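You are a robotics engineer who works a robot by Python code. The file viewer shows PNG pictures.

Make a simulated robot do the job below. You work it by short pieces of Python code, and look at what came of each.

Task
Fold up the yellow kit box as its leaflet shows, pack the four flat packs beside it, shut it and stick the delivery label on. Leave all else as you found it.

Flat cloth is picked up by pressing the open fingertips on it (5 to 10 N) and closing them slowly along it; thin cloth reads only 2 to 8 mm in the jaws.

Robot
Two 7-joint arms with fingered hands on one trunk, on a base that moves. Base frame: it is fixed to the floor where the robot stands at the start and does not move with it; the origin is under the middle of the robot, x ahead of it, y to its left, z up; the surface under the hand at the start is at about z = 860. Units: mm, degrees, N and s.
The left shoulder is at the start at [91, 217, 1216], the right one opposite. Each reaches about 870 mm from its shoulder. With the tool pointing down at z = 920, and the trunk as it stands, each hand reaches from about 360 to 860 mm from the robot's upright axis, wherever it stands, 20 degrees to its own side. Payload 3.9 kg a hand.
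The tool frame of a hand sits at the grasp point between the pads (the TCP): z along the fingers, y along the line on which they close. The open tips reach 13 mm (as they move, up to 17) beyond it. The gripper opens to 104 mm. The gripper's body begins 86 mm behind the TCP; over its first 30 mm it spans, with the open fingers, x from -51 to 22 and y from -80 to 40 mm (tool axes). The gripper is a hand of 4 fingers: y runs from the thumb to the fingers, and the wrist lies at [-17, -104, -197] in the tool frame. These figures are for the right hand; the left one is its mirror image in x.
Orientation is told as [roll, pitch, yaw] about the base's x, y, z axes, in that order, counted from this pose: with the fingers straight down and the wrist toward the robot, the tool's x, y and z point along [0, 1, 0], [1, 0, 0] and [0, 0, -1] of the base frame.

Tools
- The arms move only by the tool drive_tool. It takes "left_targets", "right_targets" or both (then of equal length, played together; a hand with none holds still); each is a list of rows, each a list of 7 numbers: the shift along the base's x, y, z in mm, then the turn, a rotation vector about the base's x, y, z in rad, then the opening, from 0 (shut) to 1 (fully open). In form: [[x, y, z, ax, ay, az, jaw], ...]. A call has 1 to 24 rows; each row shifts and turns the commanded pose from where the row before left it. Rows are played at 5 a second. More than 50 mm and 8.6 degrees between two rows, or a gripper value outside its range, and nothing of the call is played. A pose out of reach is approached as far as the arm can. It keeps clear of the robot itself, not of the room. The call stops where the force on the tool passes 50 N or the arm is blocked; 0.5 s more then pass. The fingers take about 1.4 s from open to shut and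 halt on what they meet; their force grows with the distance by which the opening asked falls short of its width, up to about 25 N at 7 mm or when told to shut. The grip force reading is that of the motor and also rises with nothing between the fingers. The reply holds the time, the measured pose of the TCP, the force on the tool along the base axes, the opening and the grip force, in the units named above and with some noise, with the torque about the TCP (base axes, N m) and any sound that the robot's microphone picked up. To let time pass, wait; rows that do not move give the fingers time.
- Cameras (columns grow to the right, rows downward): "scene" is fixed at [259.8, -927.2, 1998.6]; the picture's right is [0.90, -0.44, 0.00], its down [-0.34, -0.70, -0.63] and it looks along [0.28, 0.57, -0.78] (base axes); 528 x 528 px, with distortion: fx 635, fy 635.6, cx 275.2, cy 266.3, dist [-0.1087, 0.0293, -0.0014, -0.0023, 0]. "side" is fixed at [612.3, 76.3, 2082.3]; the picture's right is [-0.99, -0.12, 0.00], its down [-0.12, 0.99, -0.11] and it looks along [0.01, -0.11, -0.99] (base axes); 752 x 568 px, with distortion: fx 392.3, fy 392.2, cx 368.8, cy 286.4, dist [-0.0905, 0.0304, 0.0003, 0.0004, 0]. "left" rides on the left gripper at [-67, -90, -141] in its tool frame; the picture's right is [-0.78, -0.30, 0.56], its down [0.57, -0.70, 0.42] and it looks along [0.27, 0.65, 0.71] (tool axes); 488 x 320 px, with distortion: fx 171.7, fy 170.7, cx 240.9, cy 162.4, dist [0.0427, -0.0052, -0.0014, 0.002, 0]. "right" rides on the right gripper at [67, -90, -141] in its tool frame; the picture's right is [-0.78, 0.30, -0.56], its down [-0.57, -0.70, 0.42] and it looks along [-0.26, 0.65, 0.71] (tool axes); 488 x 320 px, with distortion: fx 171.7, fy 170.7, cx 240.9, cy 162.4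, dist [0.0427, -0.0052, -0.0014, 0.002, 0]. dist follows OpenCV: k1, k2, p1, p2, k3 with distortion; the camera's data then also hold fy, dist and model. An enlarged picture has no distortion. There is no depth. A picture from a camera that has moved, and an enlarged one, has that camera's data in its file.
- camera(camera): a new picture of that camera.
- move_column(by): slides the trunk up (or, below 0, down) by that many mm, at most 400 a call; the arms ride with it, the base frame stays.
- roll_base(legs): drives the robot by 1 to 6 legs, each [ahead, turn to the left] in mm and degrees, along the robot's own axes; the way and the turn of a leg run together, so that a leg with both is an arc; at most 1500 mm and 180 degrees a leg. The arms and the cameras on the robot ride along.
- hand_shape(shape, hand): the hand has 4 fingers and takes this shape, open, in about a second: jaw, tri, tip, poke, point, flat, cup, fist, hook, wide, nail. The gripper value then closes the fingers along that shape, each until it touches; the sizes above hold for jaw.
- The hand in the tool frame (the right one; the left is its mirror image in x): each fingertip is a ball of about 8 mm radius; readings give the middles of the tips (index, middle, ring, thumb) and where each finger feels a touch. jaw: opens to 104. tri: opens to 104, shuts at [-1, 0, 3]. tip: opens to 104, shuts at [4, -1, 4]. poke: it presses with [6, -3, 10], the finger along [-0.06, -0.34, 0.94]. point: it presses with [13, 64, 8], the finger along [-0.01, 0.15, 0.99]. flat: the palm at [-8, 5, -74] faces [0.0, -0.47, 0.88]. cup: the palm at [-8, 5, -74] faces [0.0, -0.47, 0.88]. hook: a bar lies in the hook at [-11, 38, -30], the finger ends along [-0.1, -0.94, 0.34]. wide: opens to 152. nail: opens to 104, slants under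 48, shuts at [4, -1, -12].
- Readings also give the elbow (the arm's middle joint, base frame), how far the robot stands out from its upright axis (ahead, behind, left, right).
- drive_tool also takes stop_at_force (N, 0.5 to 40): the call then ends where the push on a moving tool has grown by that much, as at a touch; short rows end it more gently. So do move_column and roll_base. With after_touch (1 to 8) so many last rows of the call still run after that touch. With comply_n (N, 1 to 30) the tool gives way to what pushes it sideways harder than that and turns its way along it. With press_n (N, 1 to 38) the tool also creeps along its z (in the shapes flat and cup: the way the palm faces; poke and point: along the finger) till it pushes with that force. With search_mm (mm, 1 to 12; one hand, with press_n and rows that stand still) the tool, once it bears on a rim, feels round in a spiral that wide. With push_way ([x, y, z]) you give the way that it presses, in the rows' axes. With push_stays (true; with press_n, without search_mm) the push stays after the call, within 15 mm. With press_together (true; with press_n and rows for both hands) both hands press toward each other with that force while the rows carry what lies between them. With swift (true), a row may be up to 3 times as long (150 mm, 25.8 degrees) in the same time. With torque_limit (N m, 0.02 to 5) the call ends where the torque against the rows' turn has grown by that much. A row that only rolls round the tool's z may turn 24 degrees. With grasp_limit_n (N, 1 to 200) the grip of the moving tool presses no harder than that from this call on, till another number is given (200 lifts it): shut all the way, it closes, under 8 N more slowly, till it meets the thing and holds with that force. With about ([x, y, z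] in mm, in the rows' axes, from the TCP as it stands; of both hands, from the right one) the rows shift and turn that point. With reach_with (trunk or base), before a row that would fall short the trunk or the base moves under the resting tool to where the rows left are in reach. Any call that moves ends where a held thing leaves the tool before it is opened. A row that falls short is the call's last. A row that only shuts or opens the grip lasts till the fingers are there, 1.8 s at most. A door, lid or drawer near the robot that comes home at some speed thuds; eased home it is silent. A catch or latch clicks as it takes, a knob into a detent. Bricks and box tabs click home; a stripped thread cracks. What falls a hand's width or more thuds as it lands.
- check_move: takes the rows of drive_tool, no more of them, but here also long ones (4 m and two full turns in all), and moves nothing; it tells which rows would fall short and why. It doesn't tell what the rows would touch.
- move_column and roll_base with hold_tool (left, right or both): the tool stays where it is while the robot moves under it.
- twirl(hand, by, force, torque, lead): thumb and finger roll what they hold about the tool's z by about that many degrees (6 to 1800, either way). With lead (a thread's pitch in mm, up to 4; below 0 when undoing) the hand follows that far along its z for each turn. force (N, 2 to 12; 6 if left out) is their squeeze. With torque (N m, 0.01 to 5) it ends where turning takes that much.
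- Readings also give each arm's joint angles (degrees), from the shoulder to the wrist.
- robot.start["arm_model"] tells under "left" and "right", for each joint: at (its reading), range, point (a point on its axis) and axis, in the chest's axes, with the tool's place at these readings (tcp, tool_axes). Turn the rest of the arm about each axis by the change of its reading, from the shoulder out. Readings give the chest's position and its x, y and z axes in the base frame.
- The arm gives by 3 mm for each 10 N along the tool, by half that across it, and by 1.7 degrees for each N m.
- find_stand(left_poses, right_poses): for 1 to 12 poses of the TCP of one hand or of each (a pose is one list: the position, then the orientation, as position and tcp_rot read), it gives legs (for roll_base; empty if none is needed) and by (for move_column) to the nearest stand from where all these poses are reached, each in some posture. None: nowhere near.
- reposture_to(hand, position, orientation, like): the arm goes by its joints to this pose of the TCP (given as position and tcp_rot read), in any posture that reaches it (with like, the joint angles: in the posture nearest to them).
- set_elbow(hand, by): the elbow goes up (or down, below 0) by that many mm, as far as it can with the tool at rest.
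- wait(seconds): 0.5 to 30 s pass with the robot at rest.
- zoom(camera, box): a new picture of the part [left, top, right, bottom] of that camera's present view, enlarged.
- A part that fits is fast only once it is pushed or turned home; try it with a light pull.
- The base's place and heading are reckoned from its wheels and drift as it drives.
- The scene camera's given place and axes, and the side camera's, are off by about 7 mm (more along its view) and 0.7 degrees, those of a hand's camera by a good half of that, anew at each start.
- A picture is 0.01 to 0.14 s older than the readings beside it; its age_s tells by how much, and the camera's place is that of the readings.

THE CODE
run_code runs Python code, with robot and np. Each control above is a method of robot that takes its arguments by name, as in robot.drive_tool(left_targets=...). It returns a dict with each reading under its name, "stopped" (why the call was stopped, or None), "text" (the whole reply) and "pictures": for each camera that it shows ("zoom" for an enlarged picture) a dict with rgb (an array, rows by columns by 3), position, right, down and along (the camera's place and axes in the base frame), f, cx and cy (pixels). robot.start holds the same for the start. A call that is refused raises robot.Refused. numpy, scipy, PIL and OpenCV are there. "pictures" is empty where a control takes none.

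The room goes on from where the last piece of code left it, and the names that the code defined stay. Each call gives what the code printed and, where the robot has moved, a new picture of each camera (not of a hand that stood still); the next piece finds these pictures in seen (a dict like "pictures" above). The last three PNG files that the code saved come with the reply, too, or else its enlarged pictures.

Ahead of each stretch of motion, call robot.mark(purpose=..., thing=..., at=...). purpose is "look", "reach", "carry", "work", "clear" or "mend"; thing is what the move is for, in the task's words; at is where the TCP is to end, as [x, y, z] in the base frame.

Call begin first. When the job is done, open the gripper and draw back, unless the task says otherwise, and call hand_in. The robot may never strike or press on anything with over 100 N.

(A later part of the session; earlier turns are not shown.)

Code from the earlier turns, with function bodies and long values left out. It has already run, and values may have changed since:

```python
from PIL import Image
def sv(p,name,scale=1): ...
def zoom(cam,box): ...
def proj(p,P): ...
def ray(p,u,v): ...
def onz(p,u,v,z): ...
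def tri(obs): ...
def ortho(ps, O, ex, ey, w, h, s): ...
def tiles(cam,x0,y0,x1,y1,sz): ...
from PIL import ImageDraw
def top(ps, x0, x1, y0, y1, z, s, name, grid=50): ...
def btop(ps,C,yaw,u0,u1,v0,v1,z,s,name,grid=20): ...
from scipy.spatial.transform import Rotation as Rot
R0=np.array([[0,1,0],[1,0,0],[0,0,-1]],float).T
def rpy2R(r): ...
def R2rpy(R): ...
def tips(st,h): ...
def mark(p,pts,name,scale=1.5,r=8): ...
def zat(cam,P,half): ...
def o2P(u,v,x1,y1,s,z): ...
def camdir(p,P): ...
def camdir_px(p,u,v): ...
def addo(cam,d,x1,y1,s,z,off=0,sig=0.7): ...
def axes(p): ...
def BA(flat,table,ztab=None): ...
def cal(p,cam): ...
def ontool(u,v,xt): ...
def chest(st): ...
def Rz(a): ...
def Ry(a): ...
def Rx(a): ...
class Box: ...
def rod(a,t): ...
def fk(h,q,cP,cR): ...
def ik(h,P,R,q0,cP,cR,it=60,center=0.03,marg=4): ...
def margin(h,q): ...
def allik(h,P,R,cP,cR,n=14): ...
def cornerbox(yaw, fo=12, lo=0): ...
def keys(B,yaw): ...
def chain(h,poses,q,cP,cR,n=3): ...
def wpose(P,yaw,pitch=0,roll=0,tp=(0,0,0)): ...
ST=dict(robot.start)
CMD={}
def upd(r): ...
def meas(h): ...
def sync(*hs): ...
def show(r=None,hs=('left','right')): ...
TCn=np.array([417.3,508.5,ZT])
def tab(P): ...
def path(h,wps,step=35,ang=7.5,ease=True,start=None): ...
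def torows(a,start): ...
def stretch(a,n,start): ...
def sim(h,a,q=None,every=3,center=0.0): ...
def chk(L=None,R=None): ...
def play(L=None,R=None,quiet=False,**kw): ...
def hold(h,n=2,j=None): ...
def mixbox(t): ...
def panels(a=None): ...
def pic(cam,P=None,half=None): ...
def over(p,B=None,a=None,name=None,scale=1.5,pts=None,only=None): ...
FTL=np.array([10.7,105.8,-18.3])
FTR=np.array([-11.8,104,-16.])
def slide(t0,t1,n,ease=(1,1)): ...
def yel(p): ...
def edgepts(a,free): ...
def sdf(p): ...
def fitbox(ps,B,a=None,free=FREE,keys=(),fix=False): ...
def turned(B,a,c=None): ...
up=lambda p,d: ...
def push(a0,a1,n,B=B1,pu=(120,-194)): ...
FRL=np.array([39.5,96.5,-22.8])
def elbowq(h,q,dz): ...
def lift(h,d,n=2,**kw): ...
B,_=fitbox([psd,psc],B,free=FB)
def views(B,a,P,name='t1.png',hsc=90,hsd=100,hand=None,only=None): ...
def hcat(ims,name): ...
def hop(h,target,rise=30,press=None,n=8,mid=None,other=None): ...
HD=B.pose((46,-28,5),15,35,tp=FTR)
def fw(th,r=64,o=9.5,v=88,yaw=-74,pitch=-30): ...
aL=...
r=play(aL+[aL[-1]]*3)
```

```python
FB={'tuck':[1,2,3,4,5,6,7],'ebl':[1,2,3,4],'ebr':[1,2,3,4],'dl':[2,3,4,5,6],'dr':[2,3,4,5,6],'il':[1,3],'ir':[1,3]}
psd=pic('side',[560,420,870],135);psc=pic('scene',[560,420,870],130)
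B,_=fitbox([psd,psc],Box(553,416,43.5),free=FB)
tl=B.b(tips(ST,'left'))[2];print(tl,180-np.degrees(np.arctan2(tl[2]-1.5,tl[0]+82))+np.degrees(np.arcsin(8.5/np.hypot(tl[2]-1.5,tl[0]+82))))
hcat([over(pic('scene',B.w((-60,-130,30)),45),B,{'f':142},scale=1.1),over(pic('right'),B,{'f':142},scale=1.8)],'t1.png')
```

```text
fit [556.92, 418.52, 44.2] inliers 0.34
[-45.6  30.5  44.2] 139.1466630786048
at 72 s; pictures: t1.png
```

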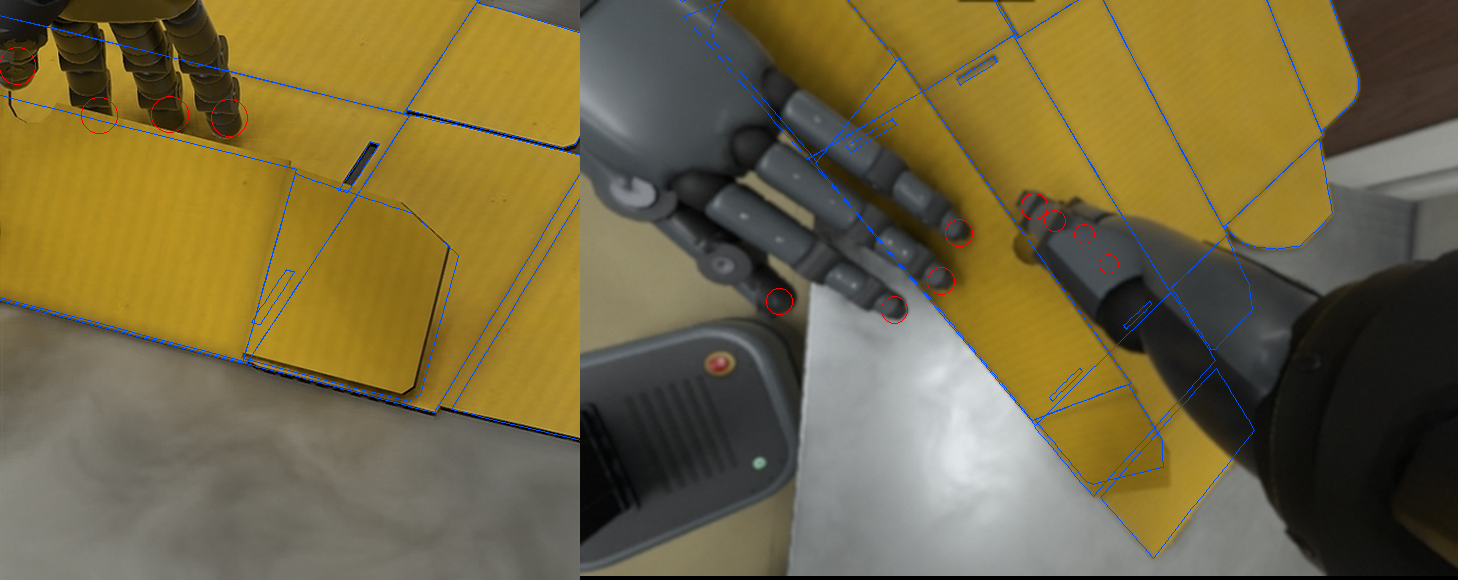

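```python
aL=path('left',[fw(t,v=36,r=rr) for t,rr in ((156,59),(166,61))],step=9,ang=4)
r=play(aL+[aL[-1]]*2,quiet=True)
def wallang(): 
    tl=B.b(tips(ST,'left'))[2];return tl,180-np.degrees(np.arctan2(tl[2]-1.5,tl[0]+82))+np.degrees(np.arcsin(8.5/np.hypot(tl[2]-1.5,tl[0]+82)))
print(wallang(),r.get('left_mean force'),r.get('left_touch'))
aL=path('left',[fw(t,v=v,r=rr) for t,v,rr in ((140,38,63),(115,42,64),(92,55,64),(68,85,66))],step=20,ang=4)
robot.mark(purpose='clear',thing='front wall of the kit box',at=aL[-1][0].round().tolist())
r=play(aL);print(wallang())
psd=pic('side',[560,420,870],135);psc=pic('scene',[560,420,870],130)
B,_=fitbox([psd,psc],B,free=FB)
views(B,{'f':88},[520,380,900],'t1.png',hand='right')
```

```text
dev left [ 1.2 -3.7  7.2] 4.0
(array([-33.3,  29.2,  43.4]), np.float64(146.87457093831378)) [-12.92, -7.64, 11.96] [None, None, [41.2, 98.5, -24.4], None]
  dev left [-3.1  3.7 -4.4] 1.0
  * right_still pressing with 20
  * right_touch [None, [-9.4, 110.7, -15.5], None, None]
  * left joints allow a turn about the tool's z of [270.0, -10.0]
t 75.0 chest [22.8, 3.5, 1152.6] base [25.2, 2.2, 21.9]
left [329.5, 404.2, 845.7] [0.2, -29.0, -30.1] F [-0.2, -0.2, -0.3] T [-0.01, 0.03, -0.02] gap 96.3 0.0 q [ 30. 107. -80. 129.  47.  26.  15.] el [ -71.  510. 1213.]
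(array([-116.2,   88.4,   54.9]), np.float64(65.05523880512372))
fit [562.56, 421.83, 42.4] inliers 0.34
at 75 s; pictures: scene, right, left, side, t1.png
```

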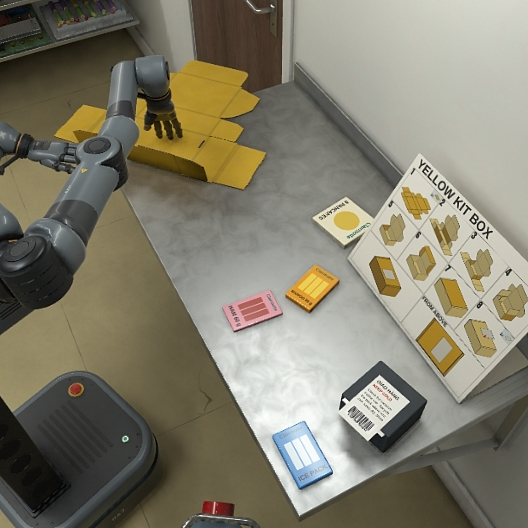

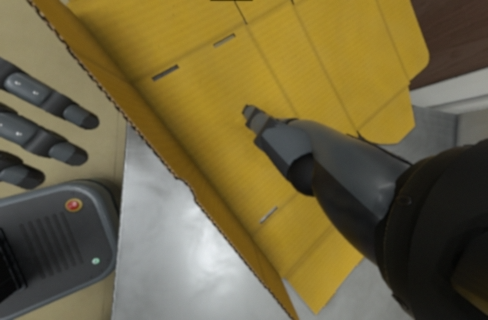

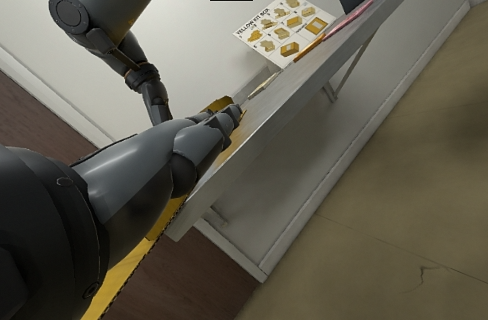

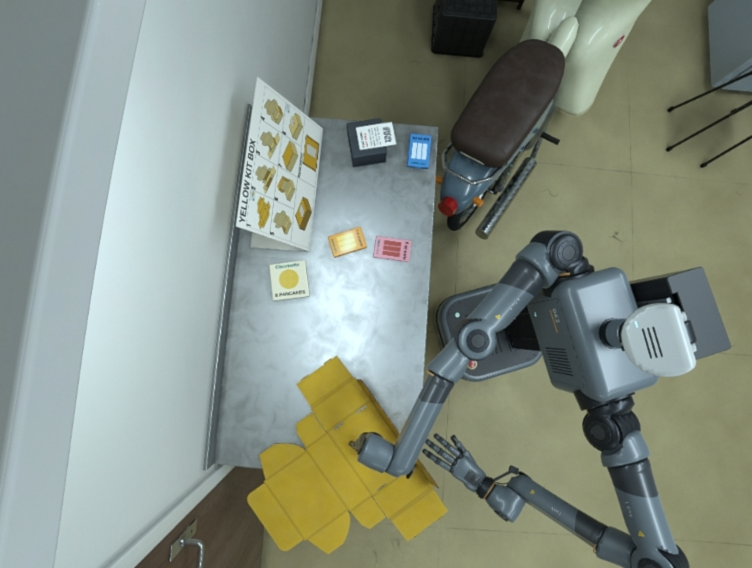

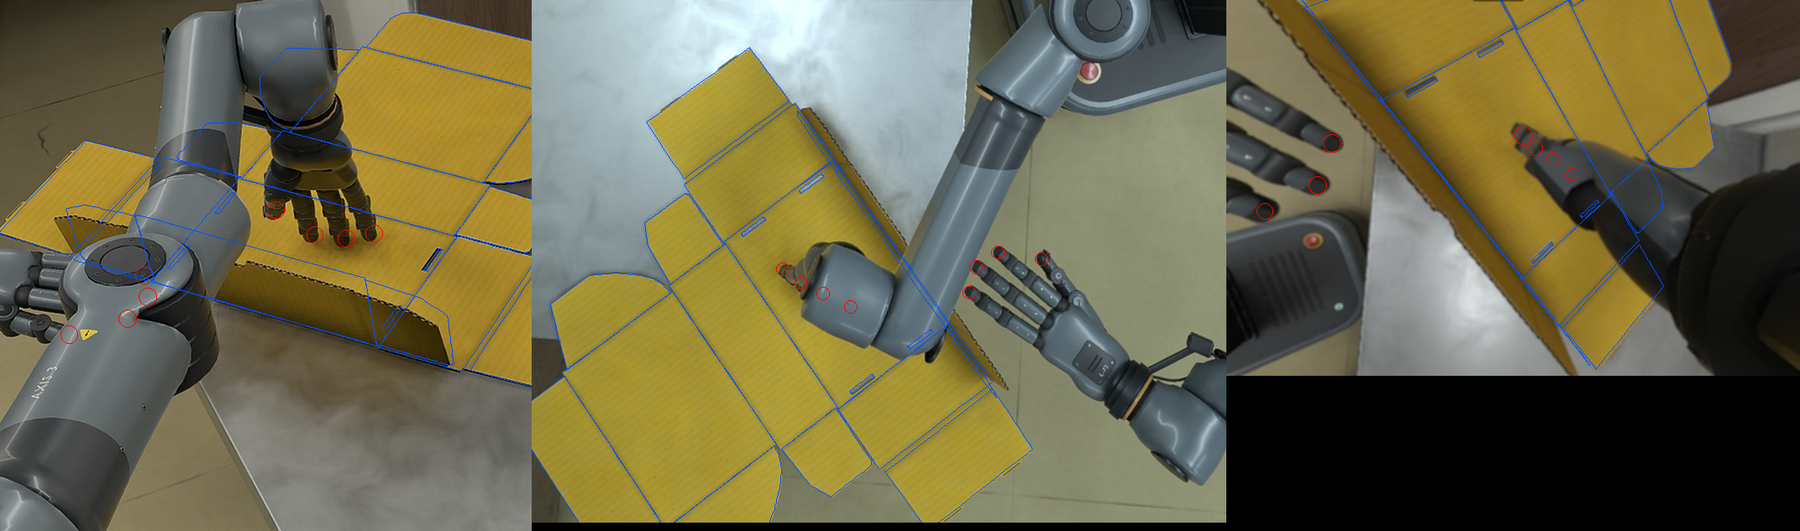

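```python
def multi(p,B,alist,only,scale):
    im=mark(p,[],None,scale);d=ImageDraw.Draw(im)
    for a,col in zip(alist,[(255,0,0),(0,200,0),(0,80,255),(255,0,255)]):
        for n,poly in panels(a).items():
            if n in only:
                W=B.w(poly);W=np.r_[W,W[:1]]
                for i in range(len(W)-1):
                    Q=np.linspace(W[i],W[i+1],12);dd=Q-p['position'];ok=dd@p['along']>0.45*np.linalg.norm(dd,axis=1)
                    if ok.sum()>1:d.line([tuple(x) for x in (proj(p,Q[ok])+.5)*scale],fill=col)
    return im
al=[{'f':70},{'f':76},{'f':82}]
hcat([multi(pic('scene',B.w((-90,-130,40)),45),B,al,('f','efr'),1.5),multi(pic('side',B.w((-90,130,40)),47),B,al,('f','efl'),1.3)],'t1.png')
print(B.b(TCn))
```

```text
[-48.8 161.9   0. ]
at 75 s; pictures: t1.png
```

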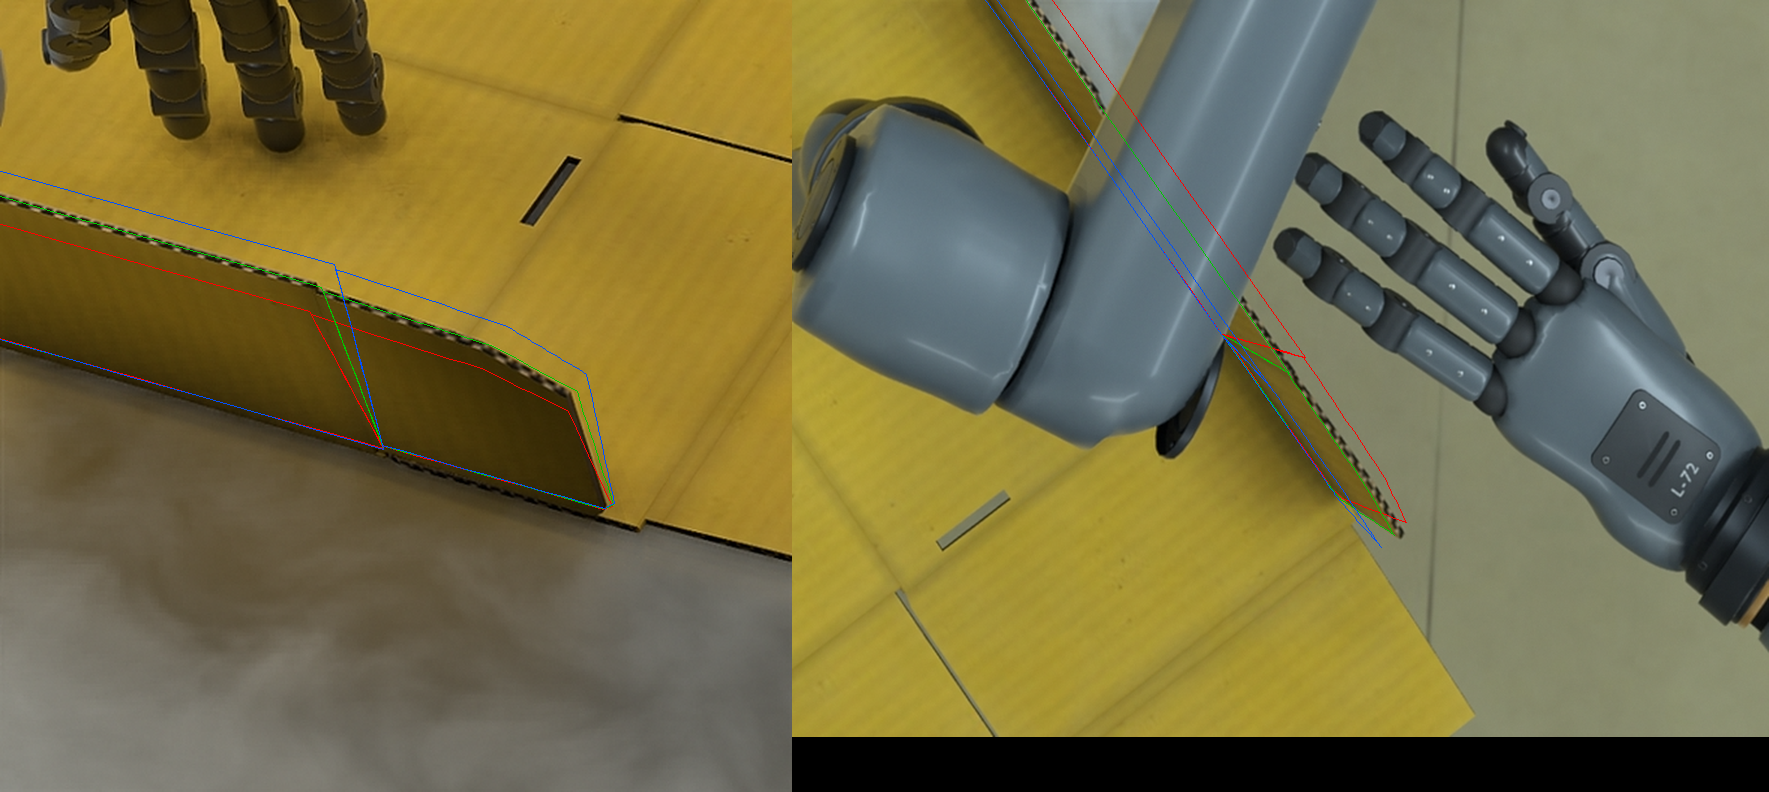

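```python
TL=np.array([[-15.8,95.8,-24.0],[10.7,105.8,-18.3],[39.5,96.5,-22.8],[-42,56.1,-46.0]])
def fpose(B,p,yaw,pitch,roll,tp):
    R=B.R@Rz(yaw)@Rx(roll)@Ry(pitch)@R0;return B.w(p)-R@np.array(tp,float),R
def bw(th,o=9.5):
    t=np.radians(th);er=np.array([np.cos(t),0,np.sin(t)]);eo=np.array([np.sin(t),0,-np.cos(t)])
    pitch=np.interp(th,[0,35,90,140],[-47,-42,-27,-22]);roll=-np.interp(th,[50,120],[0,28]);rt=np.interp(th,[0,40,90,150],[66,70,92,100]);v=np.interp(th,[20,90],[32,10])
    Rb=Rz(-90)@Rx(roll)@Ry(pitch)@R0;p=TL@Rb.T
    O=np.array([82,0,1.5])+er*(rt-p[3]@er)+eo*(o-(p@eo).min());O[1]=v-p[1][1]
    return B.w(O),B.R@Rb
def lidway():
    return [fpose(B,(195,205,45),-62,-25,0,FTL),fpose(B,(198,195,-5),-68,-40,0,FTL),fpose(B,(199,170,-26),-74,-47,0,FTL),fpose(B,(200,100,-25),-85,-47,0,FTL),fpose(B,(200,32,-22),-90,-47,0,FTL)]
HD=B.pose((0,-45,6),0,14,tp=FTR)
for stand,zc in [((104,110,15),1060),((110,130,14),1080),((120,150,14),1100)]:
    cP=np.array([stand[0],stand[1],zc]);cR=Rz(stand[2]);print(stand,zc)
    q=np.array([40,70,-60,90,0,50,60.])
    for P,R in lidway()+[bw(t) for t in (30,60,90,120,145)]:
        q,e,pts=ik('left',P,R,q,cP,cR,center=0.01);print('  L',q.round(),round(e),pts[3].round(),pts[5].round())
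    q,e,pts=ik('right',*HD,[60,40,-55,100,40,-90,40],cP,cR,center=0.01);print('  R',q.round(),round(e),pts[3].round(),pts[5].round())
for t in (0,30,60,90,120,145):
    P,R=bw(t);print(t,B.b(P+TL@R.T).round().tolist(),B.b(P+R@[-67,-90,-141]).round())
```

```text
(104, 110, 15) 1060
  L [ 12. 109. -53.  91.  24.  42.  61.] 0 [  65.  620. 1135.] [320. 800. 977.]
  L [ 16.  86. -57.  72.  24.  56.  50.] 0 [  94.  632. 1026.] [331. 824. 855.]
  L [ 24.  71. -61.  53.  20.  69.  50.] 0 [141. 619. 966.] [365. 830. 801.]
  L [ 38.  57. -71.  31.  13.  81.  56.] 0 [223. 590. 940.] [445. 820. 802.]
  L [ 48.  46. -85.  17.  21.  86.  57.] 0 [281. 552. 930.] [508. 786. 805.]
  L [ 46.  65. -70.  46.   5.  72.  64.] 0 [226. 608. 986.] [509. 785. 888.]
  L [ 48.  75. -70.  61.  -1.  65.  75.] 0 [ 198.  626. 1029.] [505. 767. 950.]
  L [ 53.  84. -74.  73.  -8.  65.  93.] 0 [ 174.  633. 1067.] [497. 739. 995.]
  L [ 50.  90. -75.  84.  -8.  65. 102.] 0 [ 148.  635. 1082.] [472. 711. 985.]
  L [ 47.  93. -75.  92.  -8.  61. 100.] 0 [ 129.  635. 1089.] [451. 688. 970.]
  R [  64.   23.  -57.  116.   52. -100.   63.] 0 [514. -48. 963.] [ 479.  278. 1091.]
(110, 130, 14) 1080
  L [  7. 112. -54.  98.  33.  40.  52.] 0 [  76.  636. 1169.] [320. 800. 977.]
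  L [ 12.  88. -57.  77.  29.  54.  43.] 0 [  97.  652. 1051.] [331. 824. 855.]
  L [ 20.  73. -61.  59.  23.  66.  45.] 0 [139. 640. 988.] [365. 830. 801.]
  L [ 34.  61. -69.  41.  15.  76.  52.] 0 [210. 618. 962.] [445. 820. 802.]
  L [ 41.  53. -73.  33.  12.  78.  54.] 0 [258. 594. 952.] [509. 787. 805.]
  L [ 42.  68. -69.  54.   7.  67.  61.] 0 [ 219.  633. 1006.] [509. 785. 888.]
  L [ 44.  78. -70.  68.   1.  61.  72.] 0 [ 194.  648. 1050.] [505. 767. 950.]
  L [ 49.  86. -74.  79.  -6.  60.  90.] 0 [ 174.  654. 1089.] [497. 739. 995.]
  L [ 47.  92. -76.  89.  -6.  61.  99.] 0 [ 151.  655. 1103.] [472. 711. 985.]
  L [ 44.  95. -76.  97.  -7.  56.  97.] 0 [ 135.  655. 1110.] [451. 688. 970.]
  R [ 60.  25. -59. 120.  49. -99.  63.] 0 [512. -50. 969.] [ 479.  278. 1091.]
(120, 150, 14) 1100
  L [  5. 113. -54. 103.  40.  38.  43.] 0 [  85.  654. 1194.] [320. 800. 977.]
  L [  9.  88. -57.  82.  32.  53.  38.] 0 [ 100.  671. 1070.] [331. 824. 855.]
  L [ 17.  74. -61.  64.  25.  64.  41.] 0 [ 139.  659. 1006.] [365. 830. 801.]
  L [ 30.  63. -69.  48.  16.  73.  48.] 0 [205. 642. 980.] [445. 820. 802.]
  L [ 38.  55. -72.  41.  13.  73.  51.] 0 [250. 621. 970.] [509. 787. 805.]
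  L [ 38.  69. -69.  61.   8.  64.  58.] 0 [ 215.  656. 1024.] [509. 785. 888.]
  L [ 41.  79. -70.  74.   3.  57.  69.] 0 [ 193.  670. 1069.] [505. 767. 950.]
  L [ 46.  88. -74.  84.  -5.  56.  88.] 0 [ 175.  675. 1108.] [497. 739. 995.]
  L [ 45.  92. -76.  94.  -5.  56.  96.] 0 [ 155.  675. 1121.] [472. 711. 985.]
  L [ 41.  95. -76. 101.  -6.  52.  94.] 0 [ 142.  675. 1127.] [451. 688. 970.]
  R [ 56.  28. -60. 124.  46. -99.  64.] 0 [515. -52. 974.] [ 479.  278. 1091.]
0 [[174.0, 43.0, -11.0], [201.0, 32.0, -8.0], [229.0, 42.0, -12.0], [148.0, 86.0, -25.0]] [123. 255. -68.]
30 [[173.0, 40.0, 39.0], [199.0, 29.0, 41.0], [228.0, 39.0, 38.0], [147.0, 84.0, 28.0]] [122. 256.  -2.]
60 [[156.0, 31.0, 68.0], [183.0, 19.0, 67.0], [211.0, 30.0, 64.0], [130.0, 76.0, 65.0]] [104. 250.  60.]
90 [[116.0, 21.0, 85.0], [142.0, 10.0, 77.0], [169.0, 20.0, 69.0], [91.0, 67.0, 94.0]] [ 73. 240. 118.]
120 [[64.0, 21.0, 74.0], [86.0, 10.0, 60.0], [112.0, 20.0, 47.0], [42.0, 67.0, 89.0]] [ 33. 239. 125.]
145 [[28.0, 21.0, 51.0], [51.0, 10.0, 37.0], [76.0, 20.0, 24.0], [7.0, 66.0, 68.0]] [  1. 238. 109.]
at 75 s; pictures: none, as the robot has not moved
```

```python
def relax(h):
    P,R=meas(h);F=ST[h+'_contact_force'];T=np.array(ST[h+'_torque'])
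    Rc=Rot.from_rotvec(-np.radians(1.7)*T).as_matrix()@R;ft=R.T@np.array(F);CMD[h]=(P-R@(ft*[.15,.15,.3]),Rc)
W0=lidway()[0];Rd=Rz(8)
Pb=np.r_[25,2,0]+Rd@(W0[0]-np.r_[112,132,0])+[0,0,75];Rb=Rd@W0[1];print(Pb,R2rpy(Rb))
robot.mark(purpose='reach',thing='back wall of the kit box',at=bw(0)[0].round().tolist())
aL=path('left',[B.pose((-150,160,85),-70,-28,tp=FRL),(Pb,Rb)],step=40)
sim('left',aL,every=3)
relax('right')
aR=path('right',[(CMD['right'][0]+[-10,-14,30],CMD['right'][1])],step=8)
r=play(aL,aR);sync()
print(B.b(tips(ST,'right')))
psd=pic('side',[560,420,870],135);psc=pic('scene',[560,420,870],130)
B,_=fitbox([psd,psc],B,free=FB)
hcat([over(psc,B,{'f':76},scale=1.2),over(psd,B,{'f':76},scale=1.1)],'t1.png')
```

```text
[308.7 639.9 917.7] [  0.  -25.  -11.6]
  l 0 [309. 407. 858.] [ 28. 112. -81. 132.  48.  29.  14.] e 0 el [ -83.  501. 1237.] wr [153. 514. 977.]
  l 3 [260. 467. 889.] [ 25. 124. -82. 131.  44.  39.  22.] e 0 el [-102.  470. 1289.] wr [ 100.  558. 1015.]
  l 6 [279. 570. 911.] [ 25. 121. -77. 116.  41.  40.  37.] e 0 el [ -96.  479. 1279.] wr [ 111.  636. 1042.]
  l 8 [309. 640. 918.] [ 25. 113. -72.  99.  32.  40.  51.] e 0 el [ -82.  499. 1244.] wr [ 138.  692. 1052.]
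  dev left [-3.8  1.7 -6.7] 1.2
  dev right [-6.6 -6.1 -1.5] 0.6
  * left joints allow a turn about the tool's z of [290.0, -30.0]
  * right joints allow a turn about the tool's z of [40.0, -20.0]
t 77.9 chest [25.3, 4.5, 1151.2] base [25.2, 2.2, 21.9]
left [304.9, 641.6, 911.0] [0.2, -23.9, -12.0] F [-0.1, 0.4, 0.6] T [0.0, -0.02, -0.02] gap 96.3 0.1 q [ 26. 113. -73.  99.  31.  40.  52.] el [ -78.  500. 1241.]
right [529.4, 324.8, 933.2] [0.0, 35.8, 60.6] F [-0.4, -0.7, 0.4] T [-0.01, -0.02, -0.03] gap 0.0 0.0 q [ 93.   6. -76.  48.  92. -86.  20.] el [ 415.   24. 1169.]
[[-11.3  -6.6  36.5]
 [  4.7 -29.   28.3]
 [ 10.4 -57.8  37.1]
 [-33.9  13.9  80. ]]
fit [559.11, 419.84, 42.11] inliers 0.36
at 78 s; pictures: scene, right, left, side, t1.png
```

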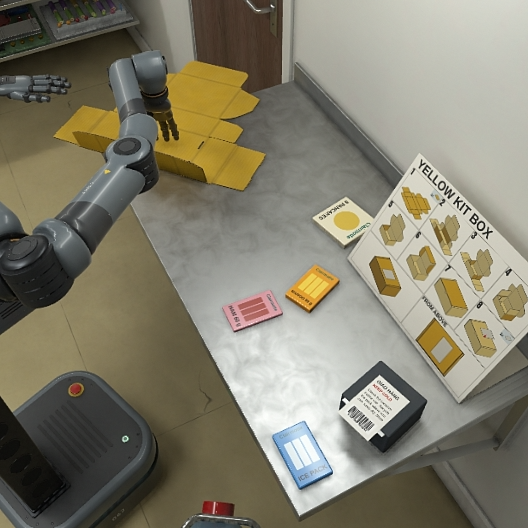

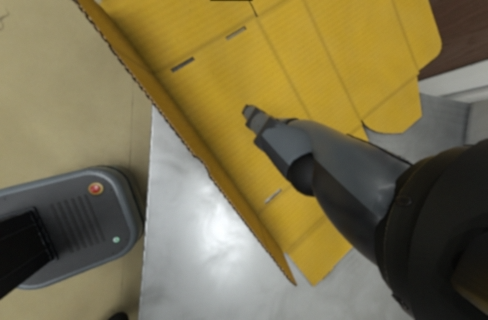

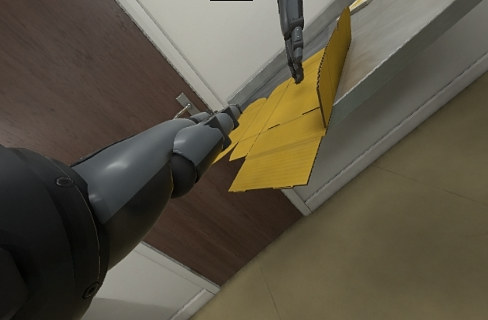

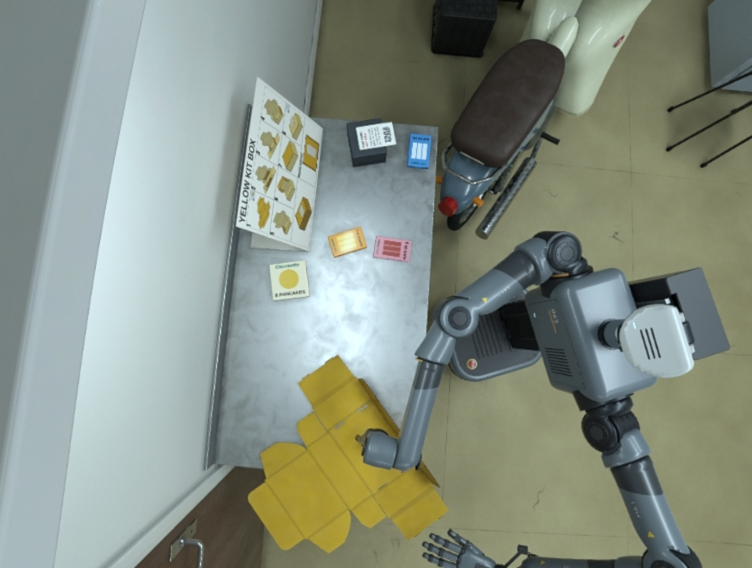

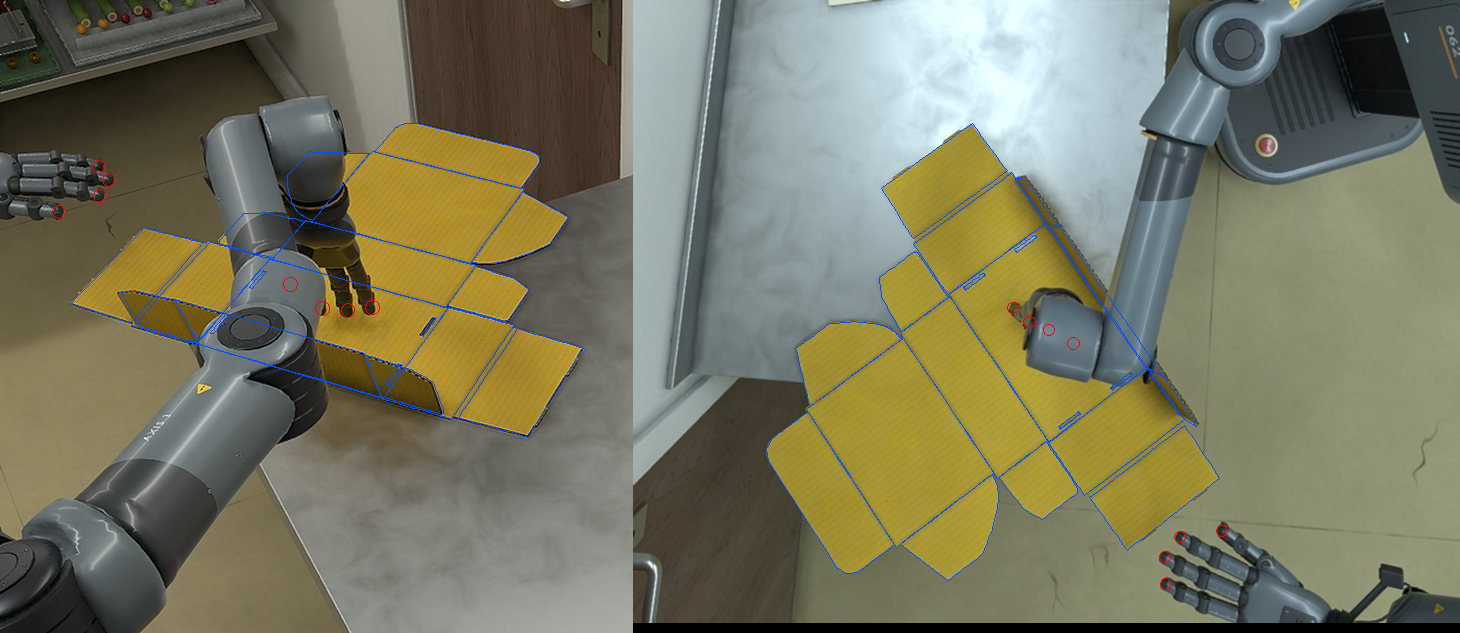

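```python
r=upd(robot.roll_base(legs=[[20,37],[116,0],[22,-45]],hold_tool='right'));show(r)
if not r['stopped']:
    r=upd(robot.move_column(by=-60,hold_tool='right'));show(r)
sync()
psd=pic('side',[520,480,900],110);psc=pic('scene',[520,480,900],90)
B,_=fitbox([pic('side',[560,420,870],135),pic('scene',[560,420,870],130)],B,free=FB)
hcat([over(psc,B,{'f':76},scale=1.5),over(psd,B,{'f':76},scale=1.3)],'t1.png')
hcat([over(pic('left'),B,{'f':76},scale=1.8),over(pic('right'),B,{'f':76},scale=1.8)],'t2.png')
```

```text
t 93.1 chest [117.7, 130.8, 1150.4] base [117.3, 129.3, 13.8]
left [485.9, 723.2, 911.2] [0.1, -24.0, -19.7] F [-0.4, -0.2, -0.7] T [0.02, 0.01, 0.01] gap 96.3 0.0 q [ 25. 113. -72.  99.  31.  40.  52.] el [  83.  637. 1242.]
right [529.7, 325.2, 933.5] [-0.2, 36.0, 60.6] F [-0.6, 0.2, -0.2] T [0.01, 0.0, 0.03] gap 0.0 0.0 q [ 90.  27. -78.  98.  91. -84.  42.] el [ 543.   -9. 1180.]
t 94.7 chest [118.1, 129.1, 1092.9] base [117.3, 129.3, 13.8]
left [484.3, 722.8, 852.2] [0.0, -24.0, -19.7] F [0.1, 0.4, 0.9] T [0.0, -0.02, -0.03] gap 96.3 0.1 q [ 22. 113. -69.  99.  32.  40.  52.] el [  83.  635. 1183.]
right [531.1, 324.2, 932.5] [-0.2, 35.9, 60.6] F [-0.6, 1.0, 0.7] T [0.01, 0.02, 0.04] gap 0.0 0.0 q [ 94.  28. -73.  98.  96. -89.  41.] el [ 542.  -10. 1149.]
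fit [559.17, 419.91, 42.11] inliers 0.33
at 95 s; pictures: scene, left, side, t1.png, t2.png
```

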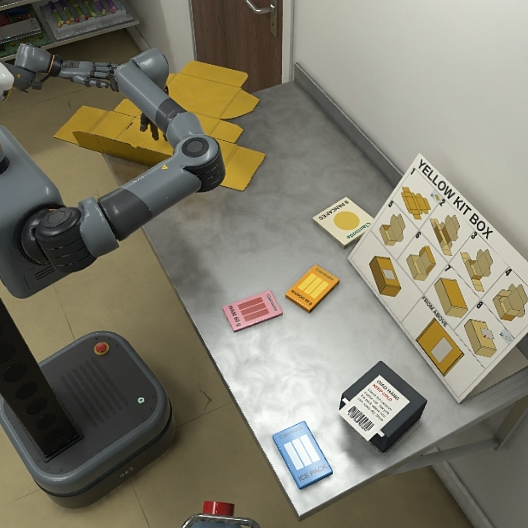

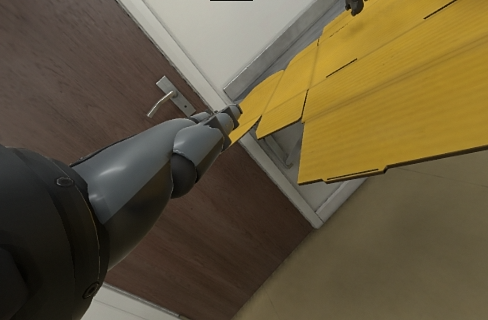

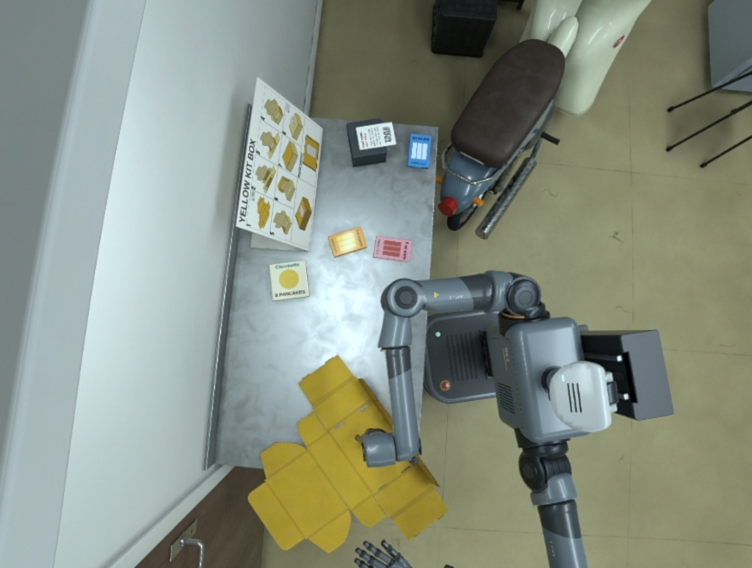

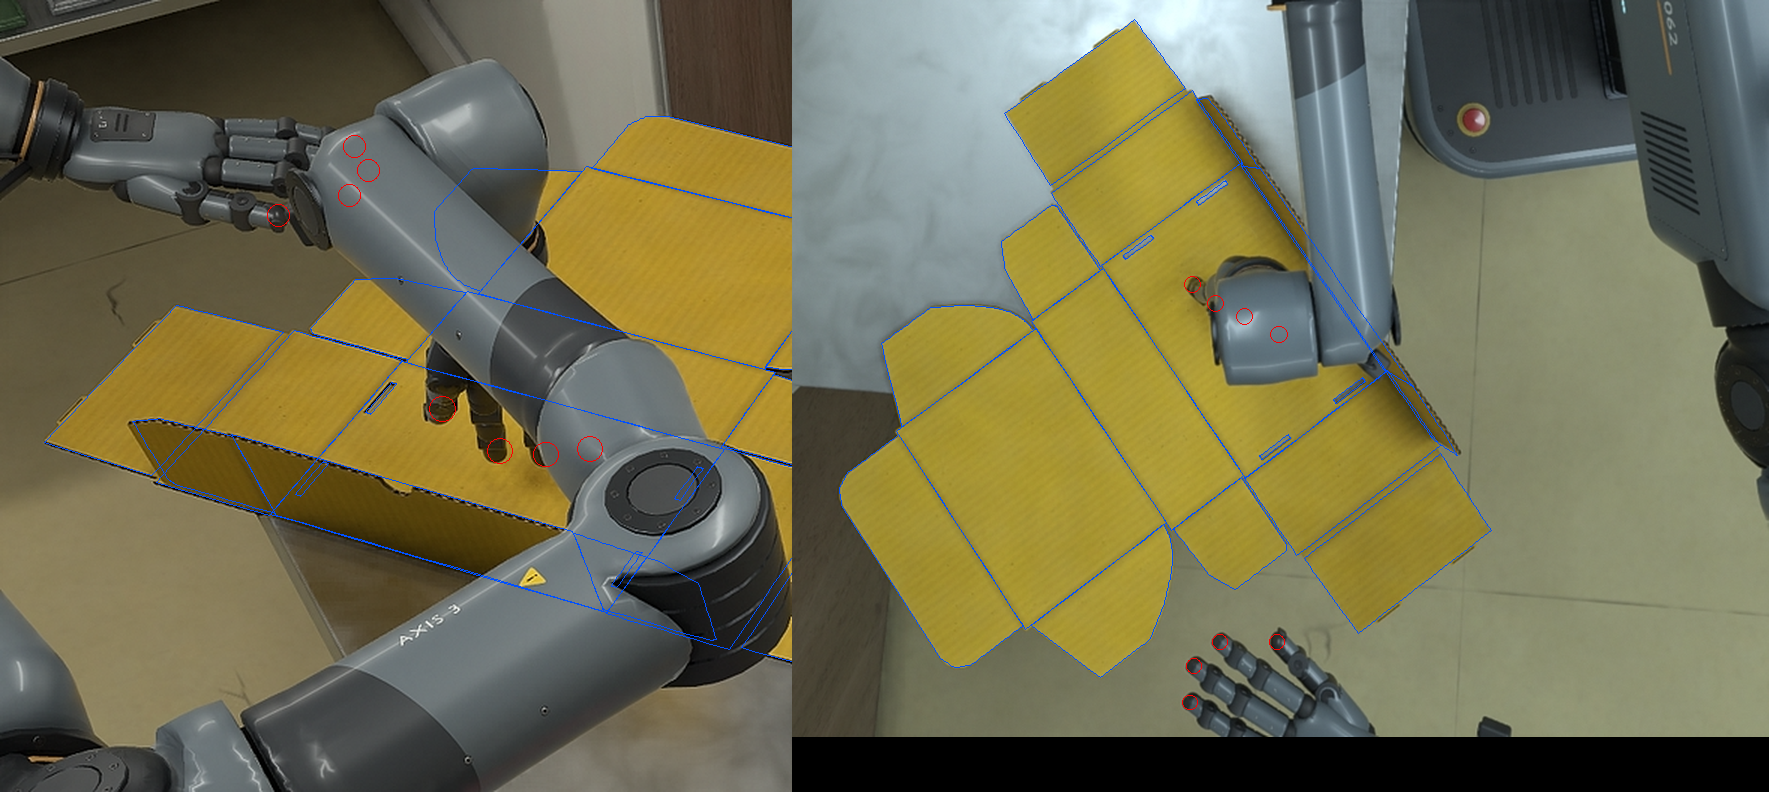

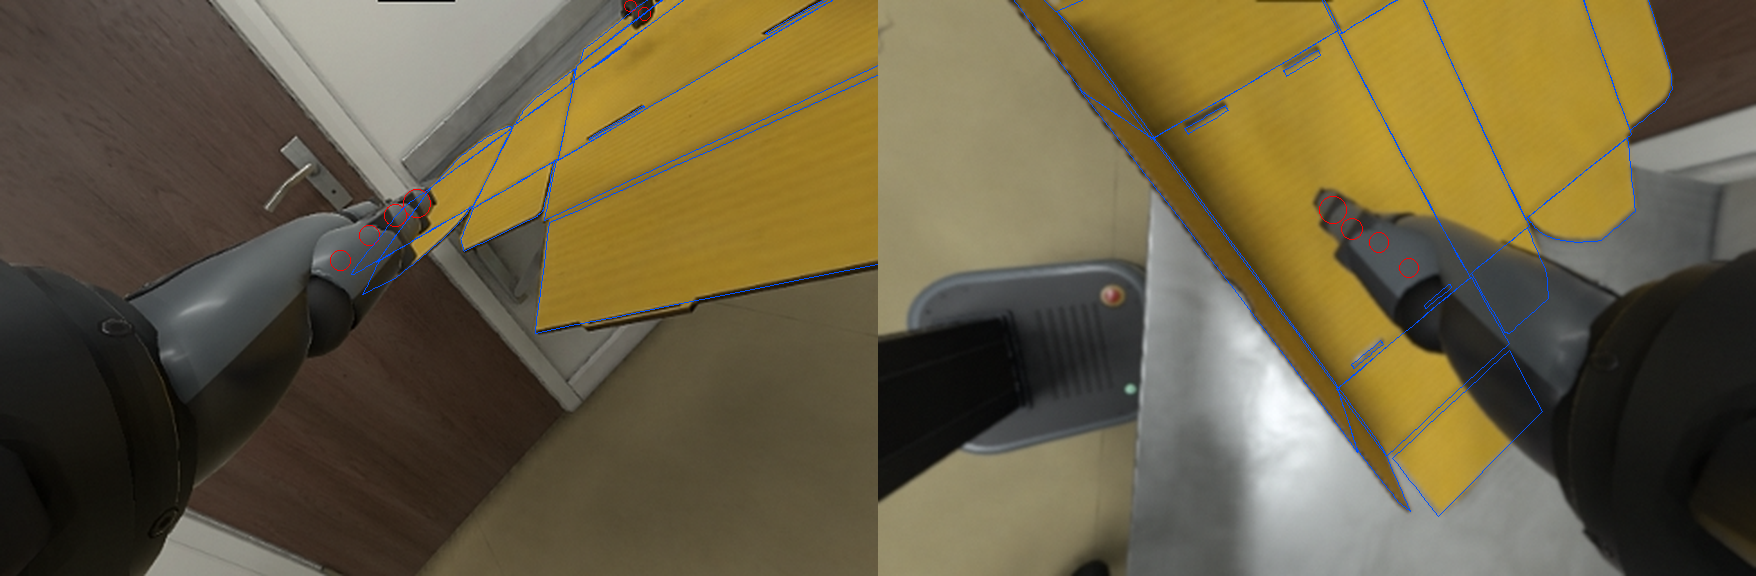

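```python
HD=B.pose((0,-45,3),0,13,tp=FTR)
aR=path('right',[up(HD,22),HD],step=[25,10])
aL=path('left',lidway()[1:],step=[28,25,32,28])
qR=sim('right',aR,every=3);qL=sim('left',aL,every=3)
robot.mark(purpose='reach',thing='back wall of the kit box',at=aL[-1][0].round().tolist())
r=play(aL,aR)
if not r['stopped']:
    play(None,hold('right',7),press_n=20,push_way=[0,0,-1],push_stays=True)
print(B.b(tips(ST,'left')),B.b(tips(ST,'right')))
psd=pic('side',[560,420,870],135);psc=pic('scene',[560,420,870],130)
B,_=fitbox([psd,psc],B,free=FB)
hcat([over(psc,B,{'f':76},scale=1.2),over(psd,B,{'f':76},scale=1.1)],'t1.png')
```

```text
r 0 [526. 324. 927.] [ 93.  30. -73. 102.  94. -87.  46.] e 0 el [ 543.  -19. 1148.] wr [ 549.  334. 1149.]
  r 3 [505. 325. 901.] [ 90.  38. -78. 120.  75. -77.  71.] e 0 el [ 547.  -60. 1140.] wr [ 489.  287. 1120.]
  r 6 [504. 325. 874.] [ 87.  39. -83. 124.  64. -75.  80.] e 0 el [ 548.  -68. 1126.] wr [ 472.  274. 1089.]
  r 7 [504. 325. 870.] [ 87.  38. -83. 124.  63. -74.  80.] e 0 el [ 548.  -68. 1123.] wr [ 472.  274. 1085.]
  l 0 [486. 723. 836.] [ 21. 109. -70.  96.  34.  42.  47.] e 0 el [  88.  640. 1168.] wr [322. 803. 965.]
  l 3 [511. 717. 767.] [ 21.  88. -72.  76.  37.  59.  38.] e 0 el [ 122.  653. 1067.] wr [333. 825. 846.]
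  l 6 [568. 679. 744.] [ 32.  69. -78.  51.  27.  74.  44.] e 0 el [192. 633. 996.] wr [410. 825. 801.]
  l 9 [630. 624. 746.] [ 41.  57. -83.  38.  23.  78.  49.] e 0 el [255. 604. 975.] wr [495. 792. 804.]
  l 10 [639. 614. 747.] [ 43.  55. -84.  36.  22.  78.  50.] e 0 el [263. 599. 973.] wr [507. 785. 805.]
  * right_touch [None, [-10.8, 107.2, -14.6], None, None]
  * left joints allow a turn about the tool's z of [10.0, -70.0]
  * right joints allow a turn about the tool's z of [120.0, -220.0]
t 97.4 chest [117.7, 129.3, 1090.5] base [117.3, 129.3, 13.8]
left [639.8, 615.1, 746.8] [-0.2, -46.9, -47.7] F [-1.3, -0.5, -0.4] T [0.01, -0.01, 0.02] gap 96.3 0.2 q [ 43.  55. -85.  36.  22.  78.  50.] el [265. 597. 970.]
right [502.8, 325.9, 870.8] [0.1, 12.3, 41.9] F [-1.5, -1.8, 4.1] T [0.25, -0.36, -0.09] gap 0.0 0.1 q [ 86.  38. -82. 125.  62. -75.  80.] el [ 547.  -69. 1117.]
  dev right [-1.2  1.2 -9. ] 3.6
  * left_mean force [0.18, -0.08, -0.1]
  * right_mean force [-2.55, -3.23, 12.84]
  * right_still pressing with 20
  * right_touch [None, [-10.9, 109.5, -19.2], [-39.3, 98.4, -16.6], None]
  * right joints allow a turn about the tool's z of [110.0, -220.0]
t 99.4 chest [115.4, 128.1, 1091.2] base [117.3, 129.3, 13.8]
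right [502.4, 326.1, 860.8] [-0.1, 9.4, 41.8] F [-2.8, -3.6, 15.9] T [0.99, -1.41, -0.14] gap 95.9 0.0 q [ 84.  38. -84. 126.  56. -74.  82.] el [ 548.  -68. 1109.]
[[172.1  43.9 -25.5]
 [200.1  33.5 -21.1]
 [227.8  42.9 -24.6]
 [148.4  86.9 -39.5]] [[ -4.2 -15.2  14. ]
 [  6.3 -42.9   7.6]
 [ -5.7 -71.4   9.8]
 [-41.    8.1  38.9]]
fit [559.98, 420.35, 42.18] inliers 0.38
at 99 s; pictures: scene, right, left, side, t1.png
```

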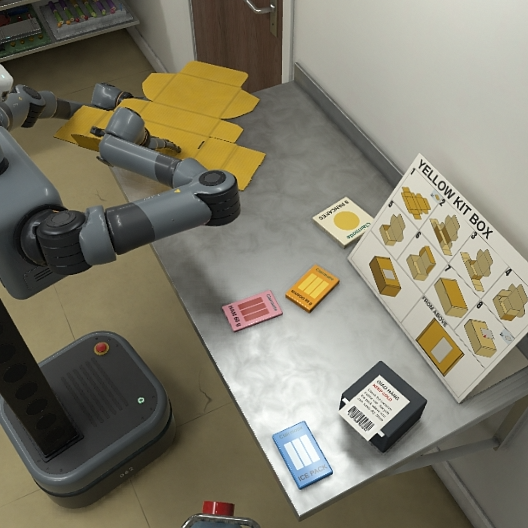

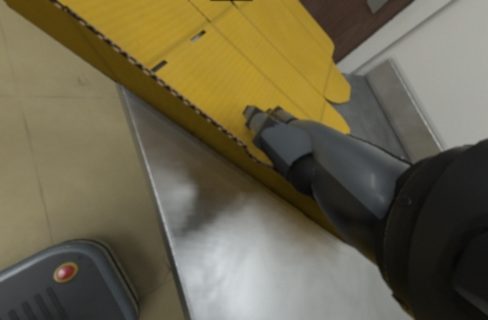

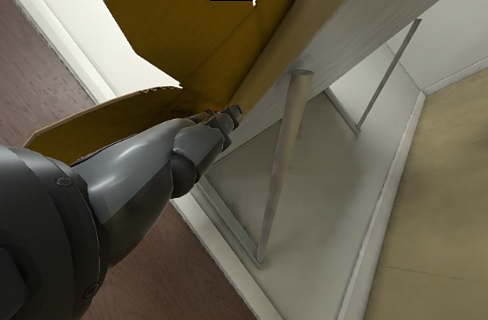

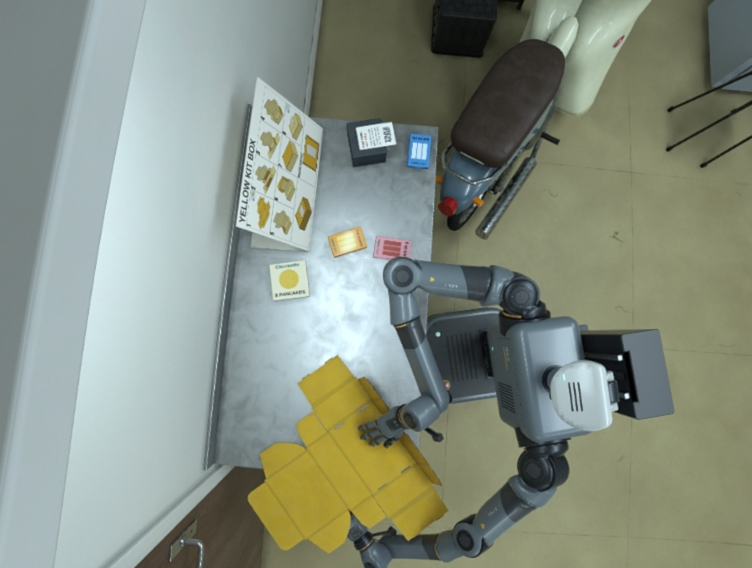

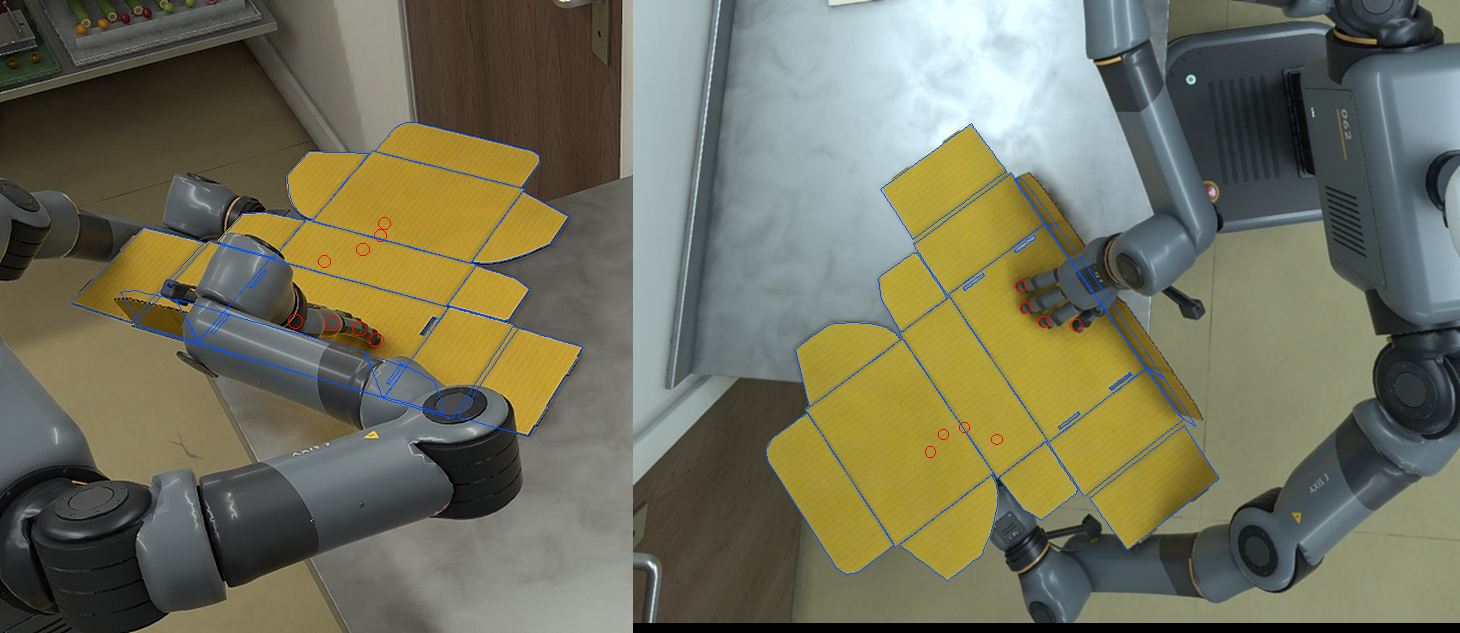

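```python
robot.mark(purpose='work',thing='back wall of the kit box',at=bw(145)[0].round().tolist())
aL=path('left',[bw(t) for t in (5,20,35,50,65,80,95)],step=16,ang=4)
print(len(aL))
r=play(aL)
print(B.b(tips(ST,'left')),B.b(tips(ST,'right')))
FS={'il':[1,3],'ir':[1,3],'or':[1,3],'ol':[1]}
psd=pic('side',[560,420,900],135);psc=pic('scene',[560,420,950],130)
B,_=fitbox([psd,psc],B,free=FS);a={'f':70,'b':88}
hcat([over(psc,B,a,scale=1.2),over(psd,B,a,scale=1.1)],'t1.png')
```

```text
13
  * left_touch [None, None, None, [-45.9, 51.8, -42.3]]
  * right_still pressing with 20
  * right_touch [None, [-11.4, 106.8, -16.0], None, None]
  * left joints allow a turn about the tool's z of [290.0, -50.0]
t 102.5 chest [115.8, 128.9, 1087.1] base [117.3, 129.3, 13.8]
left [570.0, 560.5, 877.3] [-20.2, -25.1, -38.7] F [2.2, 1.5, -0.4] T [-0.12, 0.14, 0.06] gap 96.3 0.0 q [ 59.  91. -90.  85.   2.  59.  86.] el [ 175.  653. 1120.]
[[106.4  22.6  84.1]
 [132.3  11.8  75.5]
 [158.8  21.4  67.8]
 [ 85.7  67.9  95.1]] [[ -3.9 -15.7  13.7]
 [  5.8 -42.8   8.2]
 [ -2.8 -70.8  13.9]
 [-38.5   8.7  42.5]]
fit [572.52, 408.92, 42.34] inliers 0.2
at 103 s; pictures: scene, left, side, t1.png
```

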